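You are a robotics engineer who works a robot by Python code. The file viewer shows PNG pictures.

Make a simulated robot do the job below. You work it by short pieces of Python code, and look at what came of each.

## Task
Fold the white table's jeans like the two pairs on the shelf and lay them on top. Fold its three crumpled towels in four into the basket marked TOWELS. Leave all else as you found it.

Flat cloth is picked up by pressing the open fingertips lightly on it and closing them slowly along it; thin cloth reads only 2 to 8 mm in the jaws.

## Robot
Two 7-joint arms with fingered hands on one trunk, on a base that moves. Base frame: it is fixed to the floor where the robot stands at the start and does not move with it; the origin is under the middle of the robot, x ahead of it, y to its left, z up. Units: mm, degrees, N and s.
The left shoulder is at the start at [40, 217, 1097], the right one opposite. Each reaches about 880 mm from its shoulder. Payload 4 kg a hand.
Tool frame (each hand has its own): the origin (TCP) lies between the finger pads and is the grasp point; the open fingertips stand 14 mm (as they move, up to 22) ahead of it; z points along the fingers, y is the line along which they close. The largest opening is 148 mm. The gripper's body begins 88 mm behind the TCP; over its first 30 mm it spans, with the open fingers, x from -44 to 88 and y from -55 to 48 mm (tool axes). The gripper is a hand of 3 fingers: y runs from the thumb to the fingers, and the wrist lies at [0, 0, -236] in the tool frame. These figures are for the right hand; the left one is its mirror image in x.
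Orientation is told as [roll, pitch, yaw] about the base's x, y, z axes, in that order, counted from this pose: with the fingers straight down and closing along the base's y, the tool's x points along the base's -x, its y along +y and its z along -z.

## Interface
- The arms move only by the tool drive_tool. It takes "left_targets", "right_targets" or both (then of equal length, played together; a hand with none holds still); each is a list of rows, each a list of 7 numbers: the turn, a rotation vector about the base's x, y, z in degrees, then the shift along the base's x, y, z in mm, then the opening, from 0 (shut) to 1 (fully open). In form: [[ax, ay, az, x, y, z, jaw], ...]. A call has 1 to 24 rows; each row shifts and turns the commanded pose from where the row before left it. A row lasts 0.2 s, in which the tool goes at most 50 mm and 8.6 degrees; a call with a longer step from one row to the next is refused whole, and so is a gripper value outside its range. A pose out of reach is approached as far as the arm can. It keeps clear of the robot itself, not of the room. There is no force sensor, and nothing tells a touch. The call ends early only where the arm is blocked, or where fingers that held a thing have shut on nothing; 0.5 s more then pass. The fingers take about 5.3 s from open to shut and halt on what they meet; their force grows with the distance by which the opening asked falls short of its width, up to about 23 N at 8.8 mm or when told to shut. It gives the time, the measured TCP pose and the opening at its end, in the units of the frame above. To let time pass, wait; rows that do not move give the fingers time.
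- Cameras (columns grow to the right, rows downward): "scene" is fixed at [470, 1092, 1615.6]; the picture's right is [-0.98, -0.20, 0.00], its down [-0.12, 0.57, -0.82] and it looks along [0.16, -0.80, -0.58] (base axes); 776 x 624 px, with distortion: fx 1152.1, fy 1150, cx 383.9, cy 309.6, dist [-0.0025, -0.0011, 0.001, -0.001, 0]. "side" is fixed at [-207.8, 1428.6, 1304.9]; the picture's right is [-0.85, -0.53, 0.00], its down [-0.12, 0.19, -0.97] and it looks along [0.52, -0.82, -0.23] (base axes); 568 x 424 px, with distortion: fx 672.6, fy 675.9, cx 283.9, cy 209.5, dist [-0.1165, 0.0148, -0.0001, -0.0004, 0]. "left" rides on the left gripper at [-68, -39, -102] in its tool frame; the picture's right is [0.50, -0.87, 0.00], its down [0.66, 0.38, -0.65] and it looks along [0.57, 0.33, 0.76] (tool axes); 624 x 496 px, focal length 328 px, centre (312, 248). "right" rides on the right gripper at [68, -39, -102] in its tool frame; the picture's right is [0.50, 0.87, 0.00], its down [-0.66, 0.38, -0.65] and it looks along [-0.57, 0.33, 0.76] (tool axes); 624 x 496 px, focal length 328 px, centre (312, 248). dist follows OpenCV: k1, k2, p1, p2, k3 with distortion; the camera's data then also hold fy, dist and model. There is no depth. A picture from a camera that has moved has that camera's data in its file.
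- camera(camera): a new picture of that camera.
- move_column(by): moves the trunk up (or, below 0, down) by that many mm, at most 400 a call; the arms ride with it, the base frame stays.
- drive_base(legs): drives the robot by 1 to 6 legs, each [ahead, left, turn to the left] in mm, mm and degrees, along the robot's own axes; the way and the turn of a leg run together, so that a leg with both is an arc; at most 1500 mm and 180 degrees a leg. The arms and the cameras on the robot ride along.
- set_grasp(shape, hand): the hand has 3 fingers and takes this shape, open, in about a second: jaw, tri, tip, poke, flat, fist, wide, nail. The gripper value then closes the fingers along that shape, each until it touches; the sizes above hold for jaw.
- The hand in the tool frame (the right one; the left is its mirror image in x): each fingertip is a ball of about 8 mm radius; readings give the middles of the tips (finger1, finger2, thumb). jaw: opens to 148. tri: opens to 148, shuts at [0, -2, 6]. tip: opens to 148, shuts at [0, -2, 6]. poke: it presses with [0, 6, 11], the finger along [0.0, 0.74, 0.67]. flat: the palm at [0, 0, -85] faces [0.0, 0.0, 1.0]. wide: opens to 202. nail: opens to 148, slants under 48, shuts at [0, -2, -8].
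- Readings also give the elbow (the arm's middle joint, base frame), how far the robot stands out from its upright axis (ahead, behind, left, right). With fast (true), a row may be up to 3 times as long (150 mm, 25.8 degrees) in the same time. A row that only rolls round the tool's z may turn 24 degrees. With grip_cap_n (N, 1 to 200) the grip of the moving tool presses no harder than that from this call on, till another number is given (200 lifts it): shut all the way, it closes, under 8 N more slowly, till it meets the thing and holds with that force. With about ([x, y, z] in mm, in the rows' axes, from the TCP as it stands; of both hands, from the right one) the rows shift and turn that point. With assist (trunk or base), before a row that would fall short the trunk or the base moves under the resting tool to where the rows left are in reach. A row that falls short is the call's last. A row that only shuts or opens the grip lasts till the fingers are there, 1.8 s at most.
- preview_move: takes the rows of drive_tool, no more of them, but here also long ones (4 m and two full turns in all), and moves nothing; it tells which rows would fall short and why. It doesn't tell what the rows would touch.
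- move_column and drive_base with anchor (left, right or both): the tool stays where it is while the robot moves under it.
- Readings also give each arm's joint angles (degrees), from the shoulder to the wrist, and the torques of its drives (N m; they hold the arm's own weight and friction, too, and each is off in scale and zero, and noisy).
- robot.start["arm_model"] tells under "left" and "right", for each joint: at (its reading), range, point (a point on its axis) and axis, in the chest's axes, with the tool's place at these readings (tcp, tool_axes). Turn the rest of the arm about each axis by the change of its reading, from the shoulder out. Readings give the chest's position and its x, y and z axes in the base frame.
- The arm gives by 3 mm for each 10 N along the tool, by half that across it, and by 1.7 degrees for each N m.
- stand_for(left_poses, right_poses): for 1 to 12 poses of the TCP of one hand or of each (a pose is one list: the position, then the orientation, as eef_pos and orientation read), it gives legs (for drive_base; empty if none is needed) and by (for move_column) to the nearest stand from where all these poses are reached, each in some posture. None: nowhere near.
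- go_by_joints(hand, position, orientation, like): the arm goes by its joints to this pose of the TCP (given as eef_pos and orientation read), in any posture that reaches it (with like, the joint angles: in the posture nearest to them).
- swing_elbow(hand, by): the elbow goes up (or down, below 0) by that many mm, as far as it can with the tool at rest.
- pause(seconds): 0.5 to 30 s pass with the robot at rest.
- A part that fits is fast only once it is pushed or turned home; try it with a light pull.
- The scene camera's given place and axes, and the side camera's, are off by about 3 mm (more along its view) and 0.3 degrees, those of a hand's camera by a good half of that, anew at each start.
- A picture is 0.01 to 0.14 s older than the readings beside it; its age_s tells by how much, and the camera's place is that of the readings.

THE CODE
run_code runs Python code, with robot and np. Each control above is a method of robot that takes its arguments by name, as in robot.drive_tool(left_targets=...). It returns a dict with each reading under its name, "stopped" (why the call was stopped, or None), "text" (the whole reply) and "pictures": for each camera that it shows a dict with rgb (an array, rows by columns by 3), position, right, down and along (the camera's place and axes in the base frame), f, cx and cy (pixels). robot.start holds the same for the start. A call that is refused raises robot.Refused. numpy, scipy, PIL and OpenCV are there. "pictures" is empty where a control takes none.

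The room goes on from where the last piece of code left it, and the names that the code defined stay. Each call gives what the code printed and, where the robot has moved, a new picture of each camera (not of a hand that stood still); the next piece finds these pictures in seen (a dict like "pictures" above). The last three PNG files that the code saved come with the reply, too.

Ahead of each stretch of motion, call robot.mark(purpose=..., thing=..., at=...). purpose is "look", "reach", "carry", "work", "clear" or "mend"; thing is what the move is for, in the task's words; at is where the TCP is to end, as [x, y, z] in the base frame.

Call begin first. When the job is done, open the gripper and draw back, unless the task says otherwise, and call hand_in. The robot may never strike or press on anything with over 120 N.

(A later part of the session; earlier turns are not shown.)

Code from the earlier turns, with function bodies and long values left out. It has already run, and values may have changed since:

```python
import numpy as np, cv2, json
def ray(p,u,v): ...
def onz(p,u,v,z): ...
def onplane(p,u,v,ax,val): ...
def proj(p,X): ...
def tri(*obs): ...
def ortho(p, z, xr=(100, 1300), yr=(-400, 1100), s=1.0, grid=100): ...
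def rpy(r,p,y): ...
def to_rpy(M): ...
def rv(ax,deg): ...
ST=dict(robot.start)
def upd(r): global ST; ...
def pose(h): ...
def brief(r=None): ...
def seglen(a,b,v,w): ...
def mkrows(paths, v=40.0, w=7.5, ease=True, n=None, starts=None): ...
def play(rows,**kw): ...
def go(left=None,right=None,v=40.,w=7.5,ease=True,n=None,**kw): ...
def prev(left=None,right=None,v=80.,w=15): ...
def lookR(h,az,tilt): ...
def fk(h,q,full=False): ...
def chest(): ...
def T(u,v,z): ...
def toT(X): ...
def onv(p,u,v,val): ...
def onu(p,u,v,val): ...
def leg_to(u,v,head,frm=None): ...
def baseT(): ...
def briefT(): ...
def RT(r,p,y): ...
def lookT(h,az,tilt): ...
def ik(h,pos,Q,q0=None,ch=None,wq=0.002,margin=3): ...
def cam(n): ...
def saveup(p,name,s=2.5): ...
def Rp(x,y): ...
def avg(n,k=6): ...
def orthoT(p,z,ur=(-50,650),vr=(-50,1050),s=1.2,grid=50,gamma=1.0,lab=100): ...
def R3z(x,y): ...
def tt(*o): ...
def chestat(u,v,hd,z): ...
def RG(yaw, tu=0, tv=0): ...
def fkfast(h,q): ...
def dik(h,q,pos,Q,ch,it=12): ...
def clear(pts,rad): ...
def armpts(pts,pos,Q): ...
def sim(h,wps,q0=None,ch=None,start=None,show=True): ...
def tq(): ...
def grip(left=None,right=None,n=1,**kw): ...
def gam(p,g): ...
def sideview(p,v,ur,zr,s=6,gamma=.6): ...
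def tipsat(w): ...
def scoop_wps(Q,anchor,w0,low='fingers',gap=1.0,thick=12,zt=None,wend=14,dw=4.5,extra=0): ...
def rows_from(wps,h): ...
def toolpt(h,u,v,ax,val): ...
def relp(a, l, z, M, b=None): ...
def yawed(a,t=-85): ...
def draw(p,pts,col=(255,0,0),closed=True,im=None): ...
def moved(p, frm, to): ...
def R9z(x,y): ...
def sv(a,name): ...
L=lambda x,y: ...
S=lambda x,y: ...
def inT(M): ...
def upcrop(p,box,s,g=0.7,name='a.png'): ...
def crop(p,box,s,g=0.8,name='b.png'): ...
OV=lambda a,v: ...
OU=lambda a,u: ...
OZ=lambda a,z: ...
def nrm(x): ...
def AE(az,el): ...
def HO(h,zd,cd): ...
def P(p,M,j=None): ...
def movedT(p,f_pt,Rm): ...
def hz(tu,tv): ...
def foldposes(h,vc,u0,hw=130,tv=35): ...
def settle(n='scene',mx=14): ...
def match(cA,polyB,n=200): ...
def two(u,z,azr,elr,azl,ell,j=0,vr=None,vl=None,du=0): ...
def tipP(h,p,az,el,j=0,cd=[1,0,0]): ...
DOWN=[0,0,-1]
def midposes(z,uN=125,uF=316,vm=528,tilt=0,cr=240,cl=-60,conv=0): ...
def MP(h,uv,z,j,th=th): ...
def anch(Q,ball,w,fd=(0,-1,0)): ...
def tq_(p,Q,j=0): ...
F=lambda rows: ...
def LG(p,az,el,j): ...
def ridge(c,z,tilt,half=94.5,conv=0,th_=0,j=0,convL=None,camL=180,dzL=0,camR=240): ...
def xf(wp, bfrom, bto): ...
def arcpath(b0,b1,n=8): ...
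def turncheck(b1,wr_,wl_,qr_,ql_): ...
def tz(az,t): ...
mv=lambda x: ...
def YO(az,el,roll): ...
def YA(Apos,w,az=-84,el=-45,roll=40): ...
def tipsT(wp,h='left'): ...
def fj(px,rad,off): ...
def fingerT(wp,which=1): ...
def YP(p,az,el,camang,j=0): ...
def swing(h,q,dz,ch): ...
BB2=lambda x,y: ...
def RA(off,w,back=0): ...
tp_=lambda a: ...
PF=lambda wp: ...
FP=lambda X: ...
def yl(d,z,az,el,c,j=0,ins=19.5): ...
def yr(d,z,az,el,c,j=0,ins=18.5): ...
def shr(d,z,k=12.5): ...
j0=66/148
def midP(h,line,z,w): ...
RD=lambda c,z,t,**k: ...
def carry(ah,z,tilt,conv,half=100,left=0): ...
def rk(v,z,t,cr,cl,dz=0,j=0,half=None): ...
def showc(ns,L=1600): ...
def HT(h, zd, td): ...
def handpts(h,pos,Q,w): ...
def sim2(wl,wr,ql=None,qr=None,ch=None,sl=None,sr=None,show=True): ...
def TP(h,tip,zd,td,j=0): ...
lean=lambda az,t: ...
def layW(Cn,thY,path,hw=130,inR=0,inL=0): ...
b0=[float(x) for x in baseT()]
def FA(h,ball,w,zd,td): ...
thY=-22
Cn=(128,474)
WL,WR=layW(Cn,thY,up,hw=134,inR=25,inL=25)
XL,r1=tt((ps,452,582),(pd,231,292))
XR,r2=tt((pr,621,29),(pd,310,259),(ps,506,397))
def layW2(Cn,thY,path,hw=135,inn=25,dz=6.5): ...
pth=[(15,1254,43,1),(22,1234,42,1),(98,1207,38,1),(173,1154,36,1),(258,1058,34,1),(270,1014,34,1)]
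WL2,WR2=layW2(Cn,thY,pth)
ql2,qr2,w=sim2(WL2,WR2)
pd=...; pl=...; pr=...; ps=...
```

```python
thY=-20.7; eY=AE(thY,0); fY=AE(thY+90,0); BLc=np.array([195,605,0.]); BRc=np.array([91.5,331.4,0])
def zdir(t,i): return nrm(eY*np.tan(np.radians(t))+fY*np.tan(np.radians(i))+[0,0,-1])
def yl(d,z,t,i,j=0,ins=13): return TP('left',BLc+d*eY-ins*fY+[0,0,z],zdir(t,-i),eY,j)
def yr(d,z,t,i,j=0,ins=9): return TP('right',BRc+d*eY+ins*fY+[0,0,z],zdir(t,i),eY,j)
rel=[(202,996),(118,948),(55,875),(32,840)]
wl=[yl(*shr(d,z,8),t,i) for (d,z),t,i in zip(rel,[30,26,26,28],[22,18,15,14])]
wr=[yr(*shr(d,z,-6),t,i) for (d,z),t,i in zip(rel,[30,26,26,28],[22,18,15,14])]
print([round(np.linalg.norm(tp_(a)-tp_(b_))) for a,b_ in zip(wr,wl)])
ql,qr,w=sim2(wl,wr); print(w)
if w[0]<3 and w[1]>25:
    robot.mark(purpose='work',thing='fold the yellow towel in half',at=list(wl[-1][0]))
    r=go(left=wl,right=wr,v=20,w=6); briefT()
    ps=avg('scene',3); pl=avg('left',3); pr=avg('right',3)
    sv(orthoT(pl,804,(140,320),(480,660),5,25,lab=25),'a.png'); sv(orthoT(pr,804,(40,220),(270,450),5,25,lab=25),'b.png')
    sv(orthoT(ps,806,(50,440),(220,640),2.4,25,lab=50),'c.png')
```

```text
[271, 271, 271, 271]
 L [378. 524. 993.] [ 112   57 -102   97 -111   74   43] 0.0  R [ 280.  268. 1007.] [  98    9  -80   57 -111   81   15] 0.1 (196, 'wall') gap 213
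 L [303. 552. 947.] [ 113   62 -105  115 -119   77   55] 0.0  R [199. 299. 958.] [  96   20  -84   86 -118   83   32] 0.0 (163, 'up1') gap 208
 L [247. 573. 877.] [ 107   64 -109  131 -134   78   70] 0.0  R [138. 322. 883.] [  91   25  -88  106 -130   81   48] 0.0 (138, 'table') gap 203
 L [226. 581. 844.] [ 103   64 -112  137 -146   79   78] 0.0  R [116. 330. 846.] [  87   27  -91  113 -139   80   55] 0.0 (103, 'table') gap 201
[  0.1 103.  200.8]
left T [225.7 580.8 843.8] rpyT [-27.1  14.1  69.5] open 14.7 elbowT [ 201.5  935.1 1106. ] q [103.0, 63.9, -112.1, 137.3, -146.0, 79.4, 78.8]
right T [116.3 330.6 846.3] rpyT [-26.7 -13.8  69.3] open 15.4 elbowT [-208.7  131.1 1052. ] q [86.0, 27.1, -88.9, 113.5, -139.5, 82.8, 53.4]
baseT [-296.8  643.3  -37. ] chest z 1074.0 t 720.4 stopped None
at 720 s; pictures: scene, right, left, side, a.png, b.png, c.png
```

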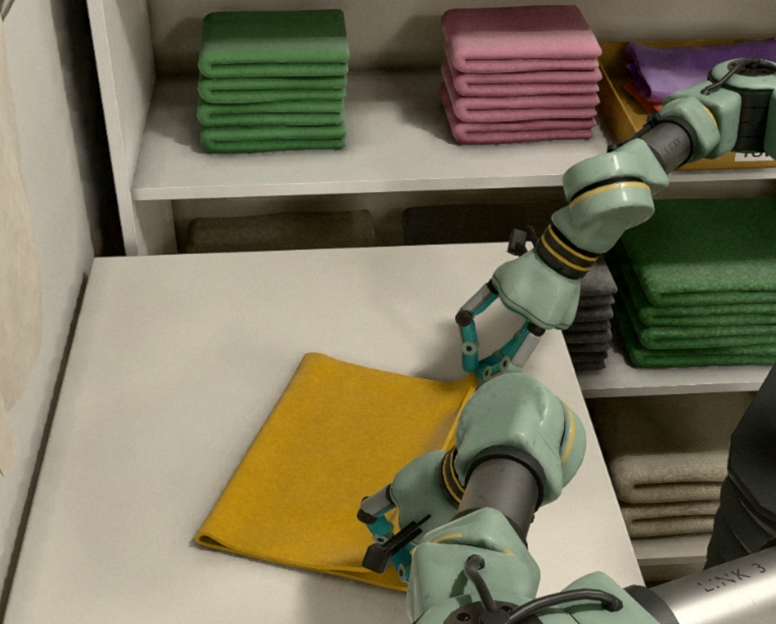

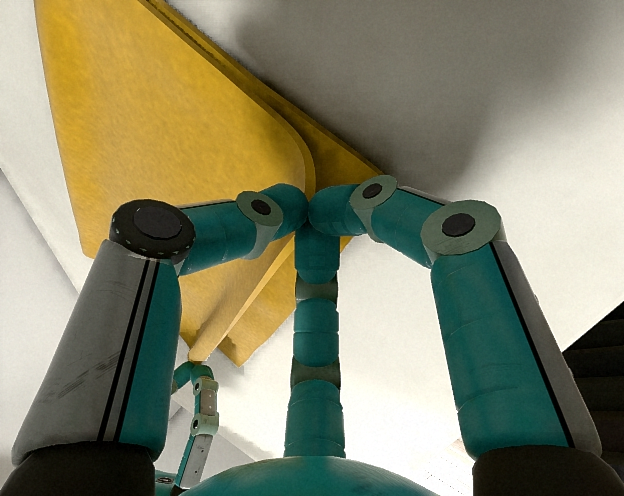

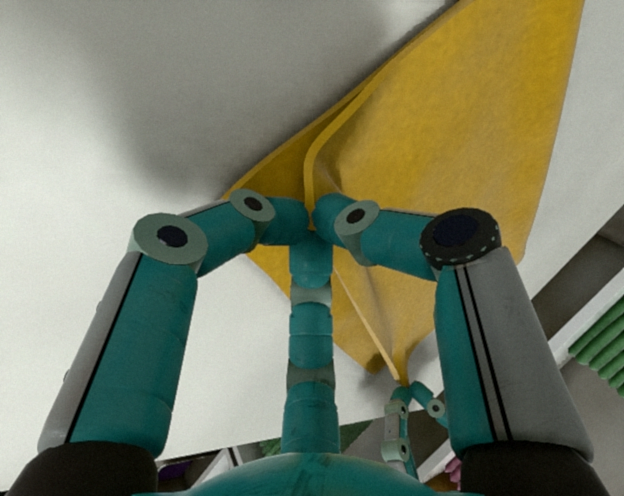

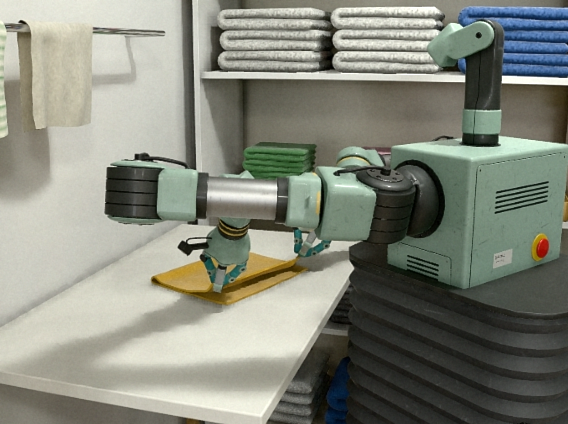

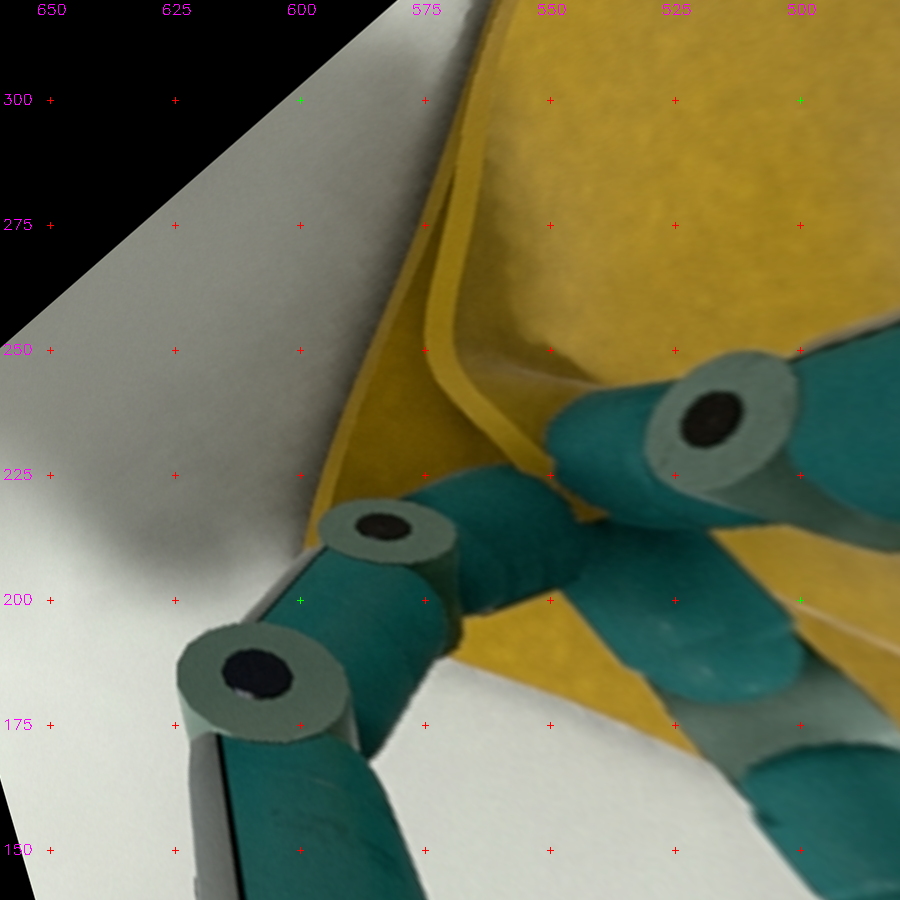

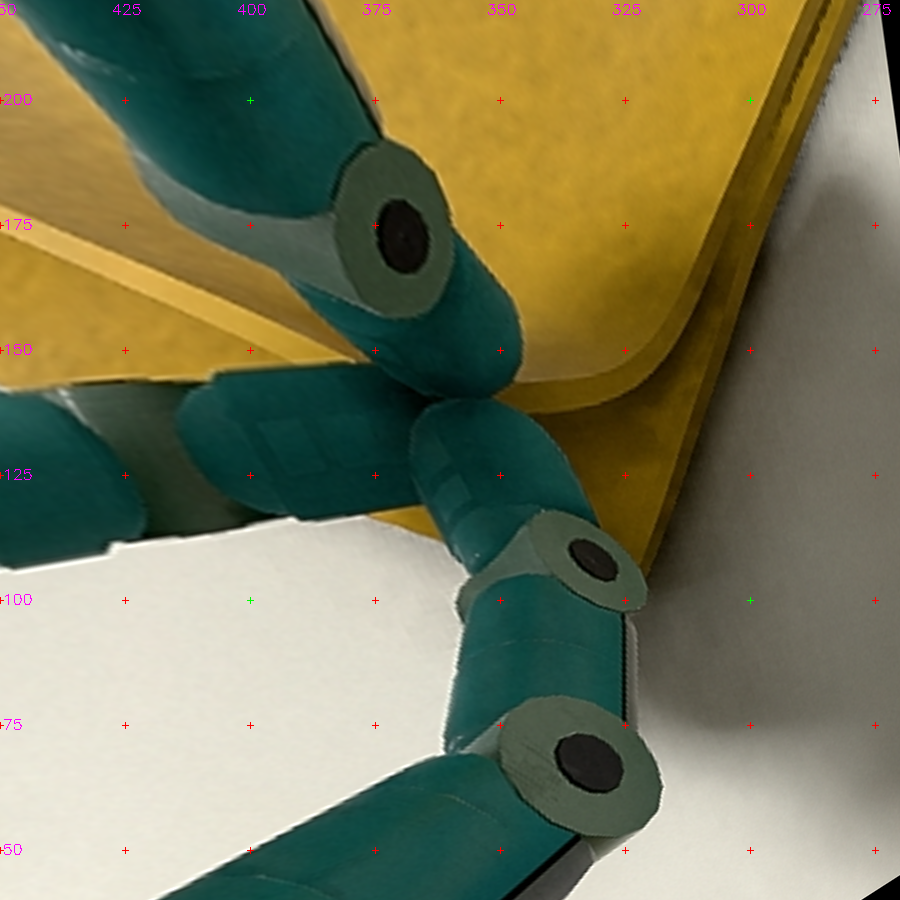

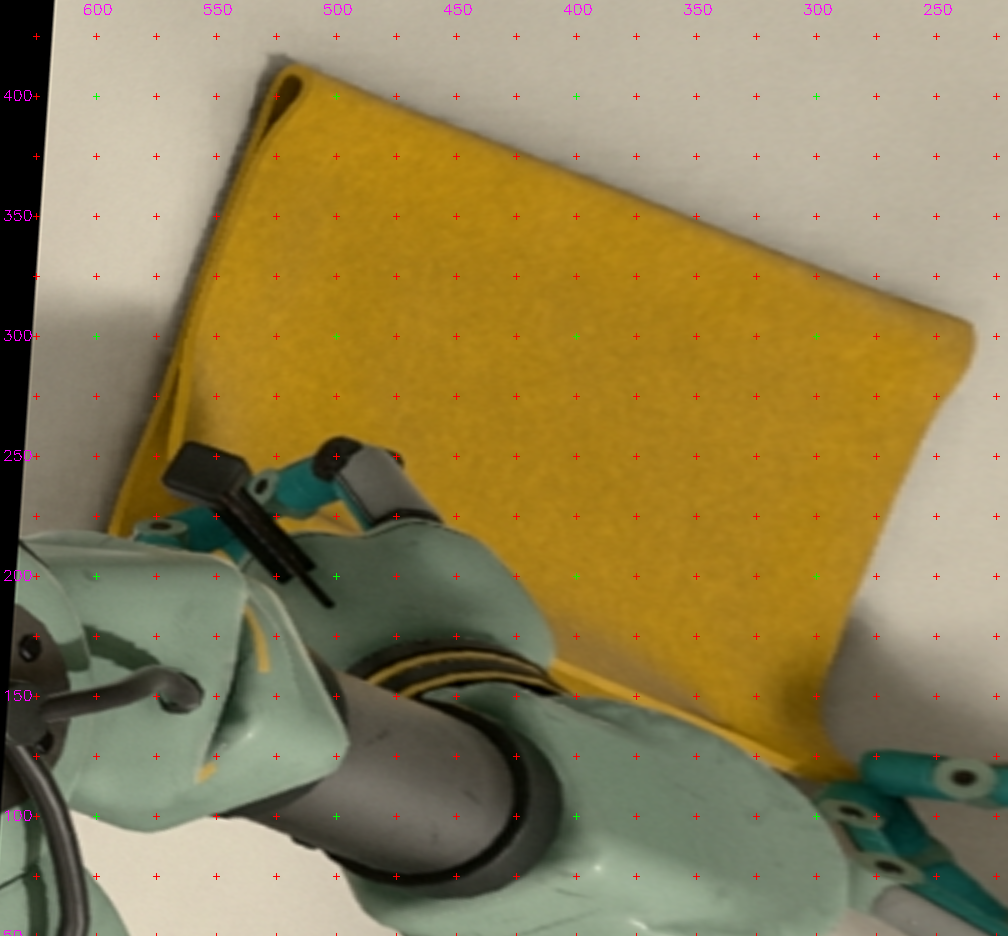

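```python
wl=[yl(21,823,28,12,ins=12)]; wr=[yr(10,823,28,12,ins=6)]
print([round(np.linalg.norm(tp_(a)-tp_(b_))) for a,b_ in zip(wr,wl)])
ql,qr,w=sim2(wl,wr); print(w)
if w[0]<3:
    r=go(left=wl,right=wr,v=6,w=3); briefT()
    ps=avg('scene',3); pl=avg('left',3); pr=avg('right',3)
    sv(orthoT(pl,806,(140,320),(480,660),5,25,lab=25),'a.png'); sv(orthoT(pr,806,(40,220),(270,450),5,25,lab=25),'b.png')
    sv(orthoT(ps,806,(50,440),(220,640),2.4,25,lab=50),'c.png')
```

```text
[275]
 L [208. 588. 828.] [ 101   62 -114  140 -152   82   82] 0.0  R [100. 333. 828.] [  85   27  -91  116 -144   84   56] 0.0 (88, 'table') gap 202
[  0.   88.  201.6]
left T [207.4 588.4 827.6] rpyT [-27.3  12.1  69.3] open 14.7 elbowT [ 205.5  926.7 1099. ] q [100.9, 62.6, -113.6, 141.0, -152.1, 83.4, 81.9]
right T [100.7 333.5 828.3] rpyT [-27.8 -12.   69.6] open 15.4 elbowT [-213.3  129.3 1043. ] q [84.7, 27.8, -91.2, 117.5, -144.9, 84.0, 56.5]
baseT [-296.7  643.3  -37. ] chest z 1074.0 t 722.1 stopped None
at 722 s; pictures: scene, right, left, side, a.png, b.png, c.png
```

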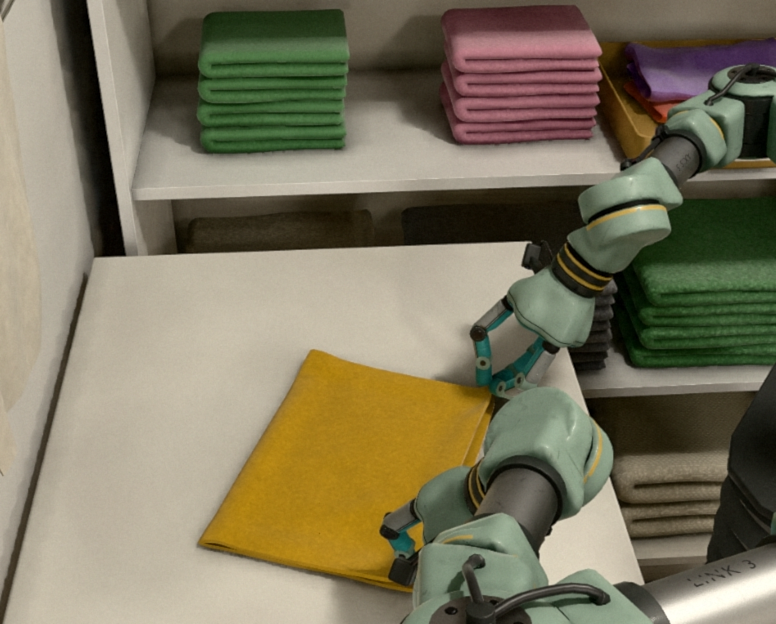

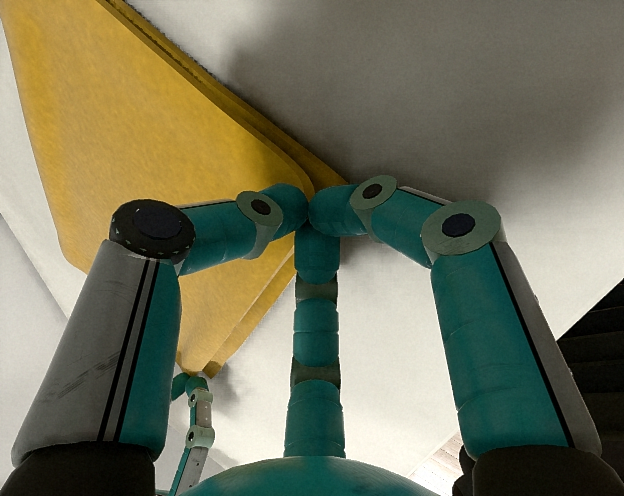

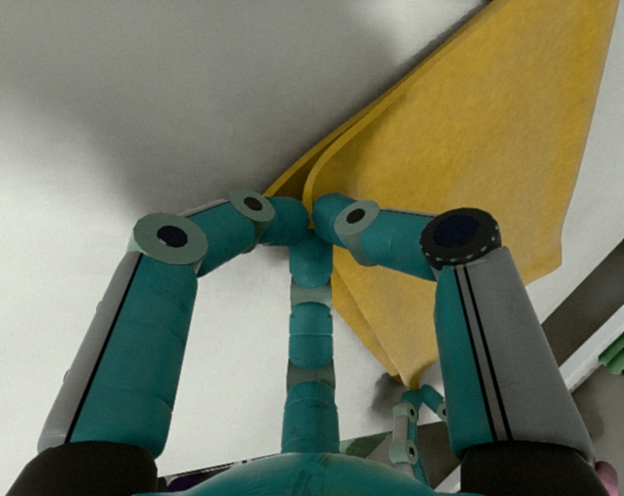

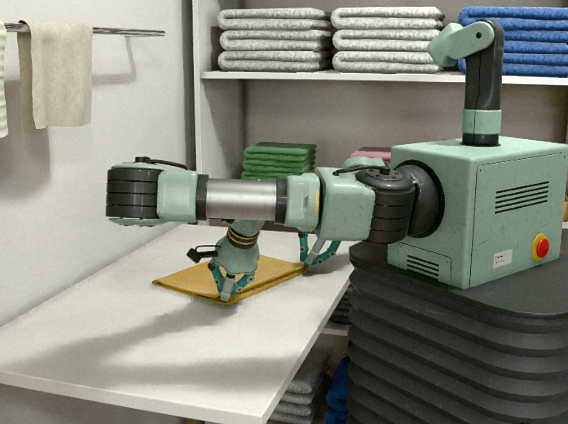

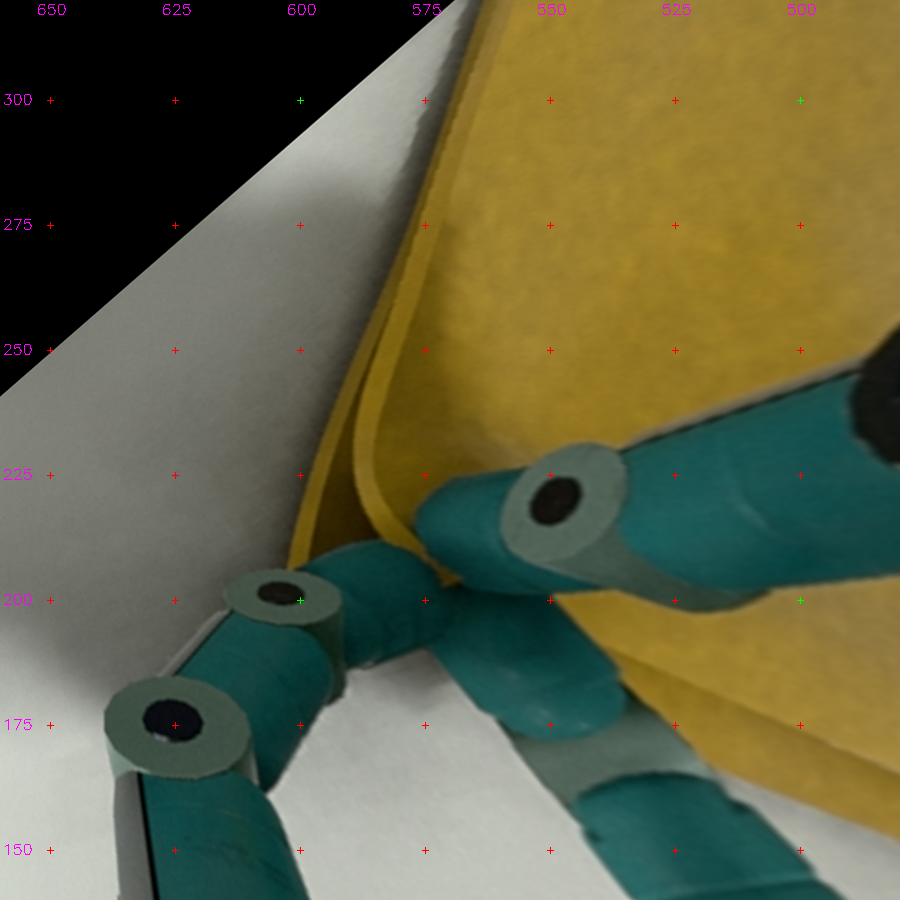

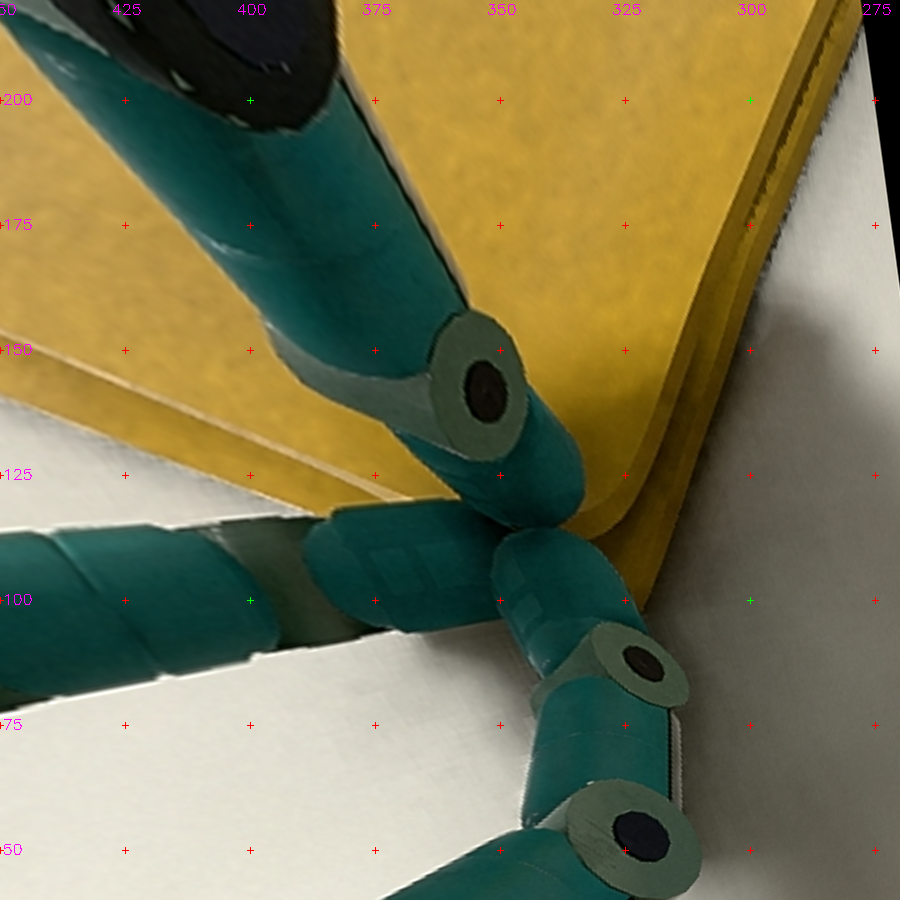

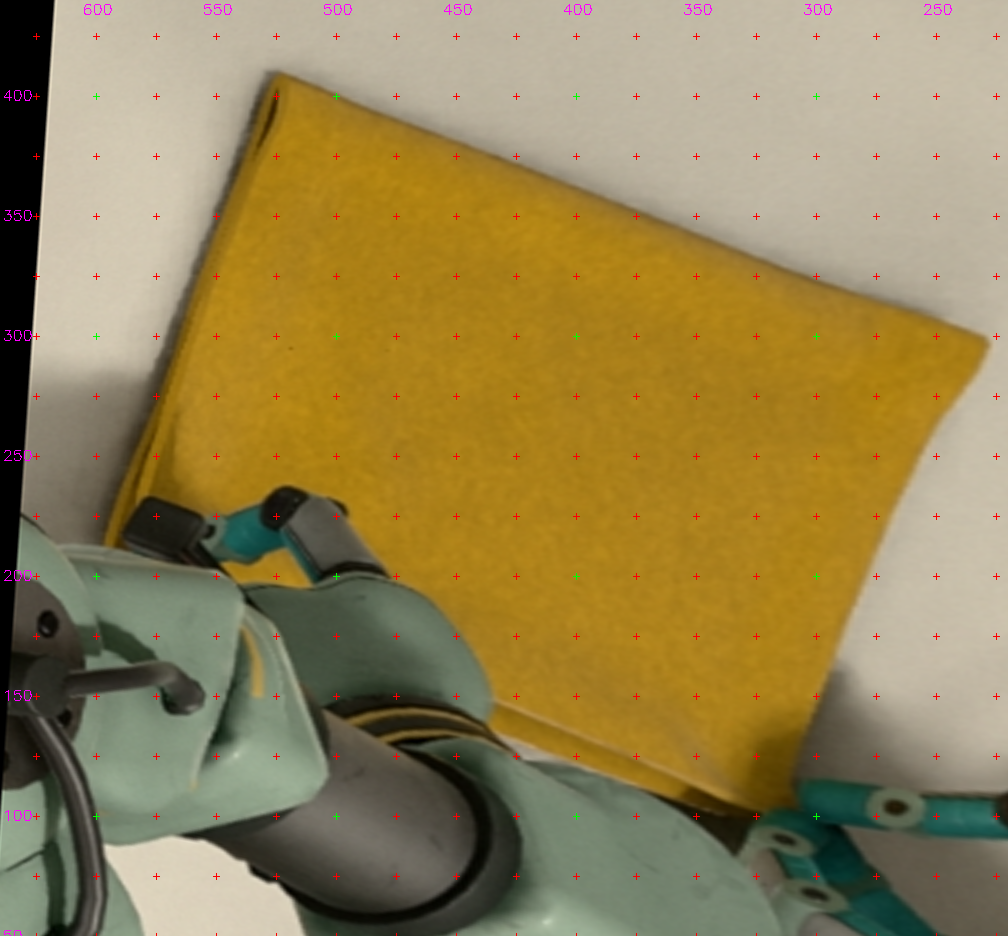

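```python
def plan_mid(bb,thv,NLv,FLv,wlS,wrS,show=False,camr=240,caml=-60):
    e=AE(thv,0); ch=chestat(*bb,1074)
    def mp(h,line,z,w):
        r_=8+w/2; s=-1 if h=='right' else 1
        return P(np.array([line[0],line[1],z])+s*e*r_/2,HO(h,DOWN,AE((camr if h=='right' else caml)+thv,0)),w/148)
    a=[P((240,540,890),HO('left',hz(12,-10),AE(10,0)),j0),P((310,420,880),HO('left',hz(3,-2),AE(-67,0)),j0),mp('left',FLv,850,66),mp('left',FLv,817.5,66),mp('left',FLv,817.5,8)]
    b_=[P((85,360,885),HO('right',hz(14,5),AE(275,0)),j0),P((125,440,872),HO('right',hz(3,3),AE(235,0)),j0),mp('right',NLv,848,66),mp('right',NLv,817.5,66),mp('right',NLv,817.5,8)]
    return sim2(a,b_,ch=ch,show=show)
print('before',plan_mid(b0,-11.7,(134,475.4),(299,441),None,None)[2])
Cn2=np.array([144,464,0.]); NLn=(Cn2+36*eY)[:2]; FLn=(Cn2+195*eY)[:2]; print(NLn,FLn)
for bb in (b0,(-290,640,-46),(-290,600,-46),(-285,650,-55),(-285,600,-37),(-285,560,-37)):
    a,b_,w=plan_mid(bb,-20.7,NLn,FLn,None,None); print(bb,w,a.round(0),b_.round(0))
```

```text
before [ 0.  94.  34.9]
[177.7 451.3] [326.4 395.1]
[-296.8, 643.3, -37.0] [  0.2  94.  -15.3] [  97.   13. -121.   44.  -90.   90. -105.] [  88.   -9.  -91.   67. -126.  107.   85.]
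(-290, 640, -46) [ 0.1 94.   9.5] [ 102.   30. -122.   64.  -93.   85.  -92.] [  88.  -20.  -93.   57. -124.  106.   79.]
(-290, 600, -46) [13.4 94.  25.1] [ 104.   37. -123.   74.  -95.   84.  -88.] [  88.  -22.  -93.   61. -123.  104.   86.]
(-285, 650, -55) [48.8 94.  59.5] [ 105.   43. -123.   75.  -97.   85.  -84.] [  85.  -22.  -88.   62. -130.  107.   78.]
(-285, 600, -37) [ 0.1 94.   3.5] [ 101.   22. -121.   63.  -92.   85.  -95.] [  87.  -12.  -90.   70. -128.  109.   91.]
(-285, 560, -37) [ 0.1 94.   8.2] [ 103.   29. -122.   72.  -94.   83.  -92.] [  86.  -17.  -89.   69. -130.  110.   93.]
at 722 s; pictures: none, as the robot has not moved
```

```python
th=-20.7; eu=AE(th,0)
a=[P((240,540,890),HO('left',hz(12,-10),AE(10,0)),j0),P((310,420,880),HO('left',hz(3,-2),AE(-67,0)),j0),midP('left',FLn,850,66),midP('left',FLn,817.5,66),midP('left',FLn,817.5,8)]
b_=[P((85,360,885),HO('right',hz(14,5),AE(275,0)),j0),P((125,440,872),HO('right',hz(3,3),AE(235,0)),j0),midP('right',NLn,848,66),midP('right',NLn,817.5,66),midP('right',NLn,817.5,8)]
_=prev(left=a,right=b_)
def cfg(bb,cz,dl,dr,FLv=FLn,NLv=NLn):
    ch=chestat(*bb,cz); ql,qr,w=sim2(a,b_,ch=ch,show=False)
    if dl: ql=swing('left',ql,dl,ch)
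    if dr: qr=swing('right',qr,dr,ch)
    ql,qr,w=sim2(a[-2:],b_[-2:],ql,qr,ch=ch,sl=a[-1],sr=b_[-1],show=False)
    return w,ql.round(0),qr.round(0)
for bb in (b0,(-285,625,-44),(-285,640,-48)):
    for cz in (1074,1150):
        for dl,dr in ((0,0),(40,0),(-40,0),(-60,40),(-60,-40)):
            print(bb,cz,dl,dr,*cfg(bb,cz,dl,dr))
print({k:ST[k] for k in ST if 'stand' in k})
```

```text
every row is in reach
left fingertips at the last pose, as now bent (base frame): [[763.0, 236.0, 816.0], [754.0, 240.0, 818.0], [751.0, 229.0, 815.0]]
right fingertips at the last pose, as now bent (base frame): [[576.0, 250.0, 816.0], [586.0, 256.0, 816.0], [589.0, 241.0, 813.0]]
[-296.8, 643.3, -37.0] 1074 0 0 [  0.2  94.  -13.8] [  97.   13. -121.   44.  -90.   90. -105.] [  88.   -9.  -91.   67. -126.  107.   85.]
[-296.8, 643.3, -37.0] 1074 40 0 [  0.   94.  -20.6] [ 103.    8. -146.   44.  -61.   80. -108.] [  88.   -9.  -91.   67. -126.  107.   85.]
[-296.8, 643.3, -37.0] 1074 -40 0 [  0.2  94.  -11.6] [  89.   16.  -93.   44. -121.  105. -108.] [  88.   -9.  -91.   67. -126.  107.   85.]
[-296.8, 643.3, -37.0] 1074 -60 40 [  0.2  94.  -12.5] [  85.   15.  -80.   44. -136.  113. -112.] [  96.  -10. -104.   67. -107.   94.   90.]
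[-296.8, 643.3, -37.0] 1074 -60 -40 [  0.2  94.  -12.4] [  85.   15.  -80.   44. -136.  113. -112.] [  80.  -10.  -78.   67. -146.  122.   76.]
[-296.8, 643.3, -37.0] 1150 0 0 [  0.2  94.  -19.3] [  90.   11. -122.   39.  -88.   83. -104.] [  79.  -10.  -92.   64. -132.  103.   86.]
[-296.8, 643.3, -37.0] 1150 40 0 [  0.1  94.  -22. ] [  95.    6. -146.   39.  -60.   74. -107.] [  79.  -10.  -92.   64. -132.  103.   86.]
[-296.8, 643.3, -37.0] 1150 -40 0 [  0.1  94.  -20.8] [  81.   14.  -90.   39. -124.   98. -108.] [  79.  -10.  -92.   64. -132.  103.   86.]
[-296.8, 643.3, -37.0] 1150 -60 40 [  0.2  94.  -23.7] [  76.   13.  -75.   39. -141.  106. -112.] [  86.  -11. -105.   64. -113.   90.   92.]
[-296.8, 643.3, -37.0] 1150 -60 -40 [  0.2  94.  -23.7] [  76.   13.  -75.   39. -141.  106. -112.] [  71.  -10.  -78.   64. -153.  117.   76.]
(-285, 625, -44) 1074 0 0 [ 0. 94. 11.] [ 102.   30. -122.   67.  -93.   85.  -91.] [  88.  -18.  -92.   62. -125.  107.   83.]
(-285, 625, -44) 1074 40 0 [ 0.  94.   6.4] [ 110.   23. -143.   67.  -70.   71.  -93.] [  88.  -18.  -92.   62. -125.  107.   83.]
(-285, 625, -44) 1074 -40 0 [ 0.  94.  12.6] [  94.   33. -103.   67. -112.   98.  -93.] [  88.  -18.  -92.   62. -125.  107.   83.]
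(-285, 625, -44) 1074 -60 40 [ 0.  94.  12.7] [  89.   33.  -94.   67. -121.  104.  -96.] [  96.  -19. -105.   62. -104.   93.   88.]
(-285, 625, -44) 1074 -60 -40 [ 0.  94.  12.7] [  89.   33.  -94.   67. -121.  104.  -96.] [  80.  -19.  -79.   62. -147.  121.   74.]
(-285, 625, -44) 1150 0 0 [ 0.  94.  13.4] [  95.   28. -124.   64.  -92.   76.  -88.] [  78.  -19.  -93.   59. -132.  103.   83.]
(-285, 625, -44) 1150 40 0 [ 0.2 94.  10.9] [ 102.   21. -146.   64.  -66.   63.  -91.] [  78.  -19.  -93.   59. -132.  103.   83.]
(-285, 625, -44) 1150 -40 0 [ 0.  94.  12.6] [  86.   31. -104.   64. -112.   89.  -91.] [  78.  -19.  -93.   59. -132.  103.   83.]
(-285, 625, -44) 1150 -60 40 [ 0.  94.  11.4] [  82.   32.  -94.   64. -122.   96.  -93.] [  86.  -20. -107.   59. -111.   89.   89.]
(-285, 625, -44) 1150 -60 -40 [ 0.  94.  11.4] [  82.   32.  -94.   64. -122.   96.  -93.] [  70.  -19.  -79.   59. -154.  117.   73.]
(-285, 640, -48) 1074 0 0 [ 0.8 94.  15.4] [ 103.   34. -122.   69.  -94.   85.  -89.] [  87.  -22.  -90.   57. -128.  109.   77.]
(-285, 640, -48) 1074 40 0 [ 0.8 94.  10.9] [ 111.   27. -143.   69.  -72.   72.  -90.] [  87.  -22.  -90.   57. -128.  109.   77.]
(-285, 640, -48) 1074 -40 0 [ 0.8 94.  17. ] [  94.   37. -103.   69. -113.   98.  -91.] [  87.  -22.  -90.   57. -128.  109.   77.]
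(-285, 640, -48) 1074 -60 40 [ 0.8 94.  17.1] [  89.   37.  -94.   69. -121.  104.  -94.] [  87.  -22.  -91.   57. -127.  108.   77.]
(-285, 640, -48) 1074 -60 -40 [ 0.8 94.  17.1] [  89.   37.  -94.   69. -121.  104.  -94.] [  86.  -22.  -89.   57. -129.  109.   77.]
(-285, 640, -48) 1150 0 0 [ 4.4 94.  20.7] [  95.   32. -124.   66.  -92.   75.  -86.] [  76.  -22.  -90.   55. -136.  105.   77.]
(-285, 640, -48) 1150 40 0 [ 4.4 94.  18. ] [ 103.   25. -146.   66.  -68.   62.  -88.] [  76.  -22.  -90.   55. -136.  105.   77.]
(-285, 640, -48) 1150 -40 0 [ 4.4 94.  20.3] [  86.   35. -104.   66. -112.   89.  -88.] [  76.  -22.  -90.   55. -136.  105.   77.]
(-285, 640, -48) 1150 -60 40 [ 4.4 94.  19.2] [  82.   36.  -94.   66. -121.   95.  -91.] [  76.  -22.  -90.   55. -136.  105.   77.]
(-285, 640, -48) 1150 -60 -40 [ 4.4 94.  19.2] [  82.   36.  -94.   66. -121.   95.  -91.] [  76.  -22.  -90.   55. -136.  105.   77.]
{'stands out': [540.0, 280.0, 600.0, 420.0]}
at 722 s; pictures: scene, side
```

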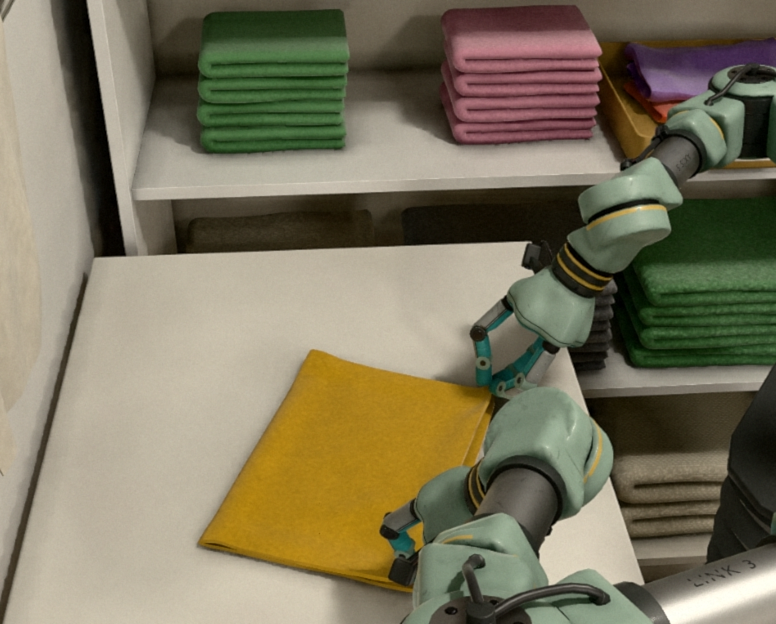

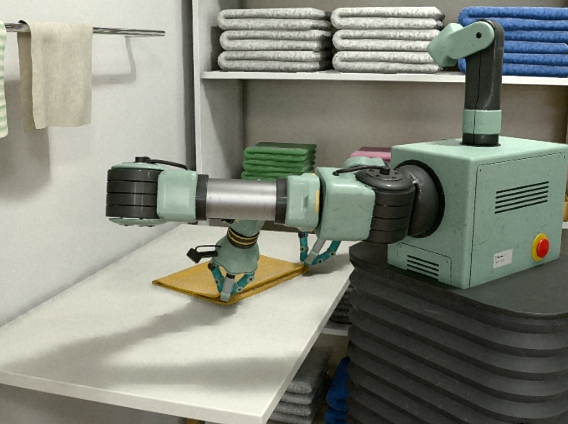

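```python
r=go(left=[yl(16,822,27,11,ins=11)],right=[yr(6,822,27,11,ins=5)],v=3,w=3,n=2)
robot.mark(purpose='clear',thing='yellow towel',at=list(yl(20,880,18,10)[0]))
r=go(left=[yl(16,829,22,8,0.24,ins=11)],right=[yr(6,829,22,8,0.24,ins=5)],v=1.5,w=1.5,n=7); briefT()
if min(ST['left_opening'],ST['right_opening'])>27:
    wl=[yl(20,850,18,8,0.36,ins=11),P((250,560,890),HO('left',hz(10,-10),AE(20,0)),j0)]
    wr=[yr(6,850,18,8,0.36,ins=5),P((108,385,885),HO('right',hz(12,5),AE(270,0)),j0)]
    ql,qr,w=sim2(wl,wr); print(w)
    if w[0]<3:
        r=go(left=wl,right=wr,v=20,w=7); briefT()
        ps=avg('scene',3); pl=avg('left',3); pr=avg('right',3)
        sv(orthoT(pl,806,(100,440),(340,660),3,25,lab=50),'a.png'); sv(orthoT(pr,806,(40,330),(220,560),3,25,lab=50),'b.png')
        sv(orthoT(ps,806,(50,440),(220,640),2.4,25,lab=50),'c.png')
```

```text
left T [204.8 590.6 834.1] rpyT [-22.    8.   69.4] open 35.5 elbowT [ 208.5  911.4 1118. ] q [105.3, 59.8, -114.4, 137.7, -141.6, 85.1, 76.4]
right T [ 96.5 333.2 834. ] rpyT [-21.6  -7.9  69.1] open 35.8 elbowT [-195.1  138.8 1065. ] q [88.6, 24.7, -92.3, 113.3, -137.5, 88.7, 51.0]
baseT [-296.8  643.3  -37. ] chest z 1073.9 t 724.8 stopped None
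 L [208. 589. 856.] [ 108   60 -113  133 -130   84   69] 0.2  R [ 97. 334. 856.] [  91   24  -91  109 -130   90   45] 0.0 (125, 'table') gap 163
 L [250. 560. 890.] [ 114   53 -114  116 -115   85   35] 0.0  R [108. 385. 885.] [  94   15  -87  100 -121   97   49] 0.0 (136, 'table') gap 111
[  0.2 125.  111.3]
left T [249.4 560.2 890. ] rpyT [-13.6   1.4  50.7] open 65.3 elbowT [ 209.6  877.8 1164. ] q [114.8, 53.1, -114.1, 117.3, -114.9, 85.2, 36.0]
right T [108.2 384.8 885.2] rpyT [ -8.  -10.   61.2] open 65.0 elbowT [-147.4  176.5 1101. ] q [93.9, 15.3, -87.1, 101.4, -121.5, 98.1, 49.2]
baseT [-296.8  643.3  -37. ] chest z 1073.4 t 726.6 stopped None
at 727 s; pictures: scene, right, left, side, a.png, b.png, c.png
```

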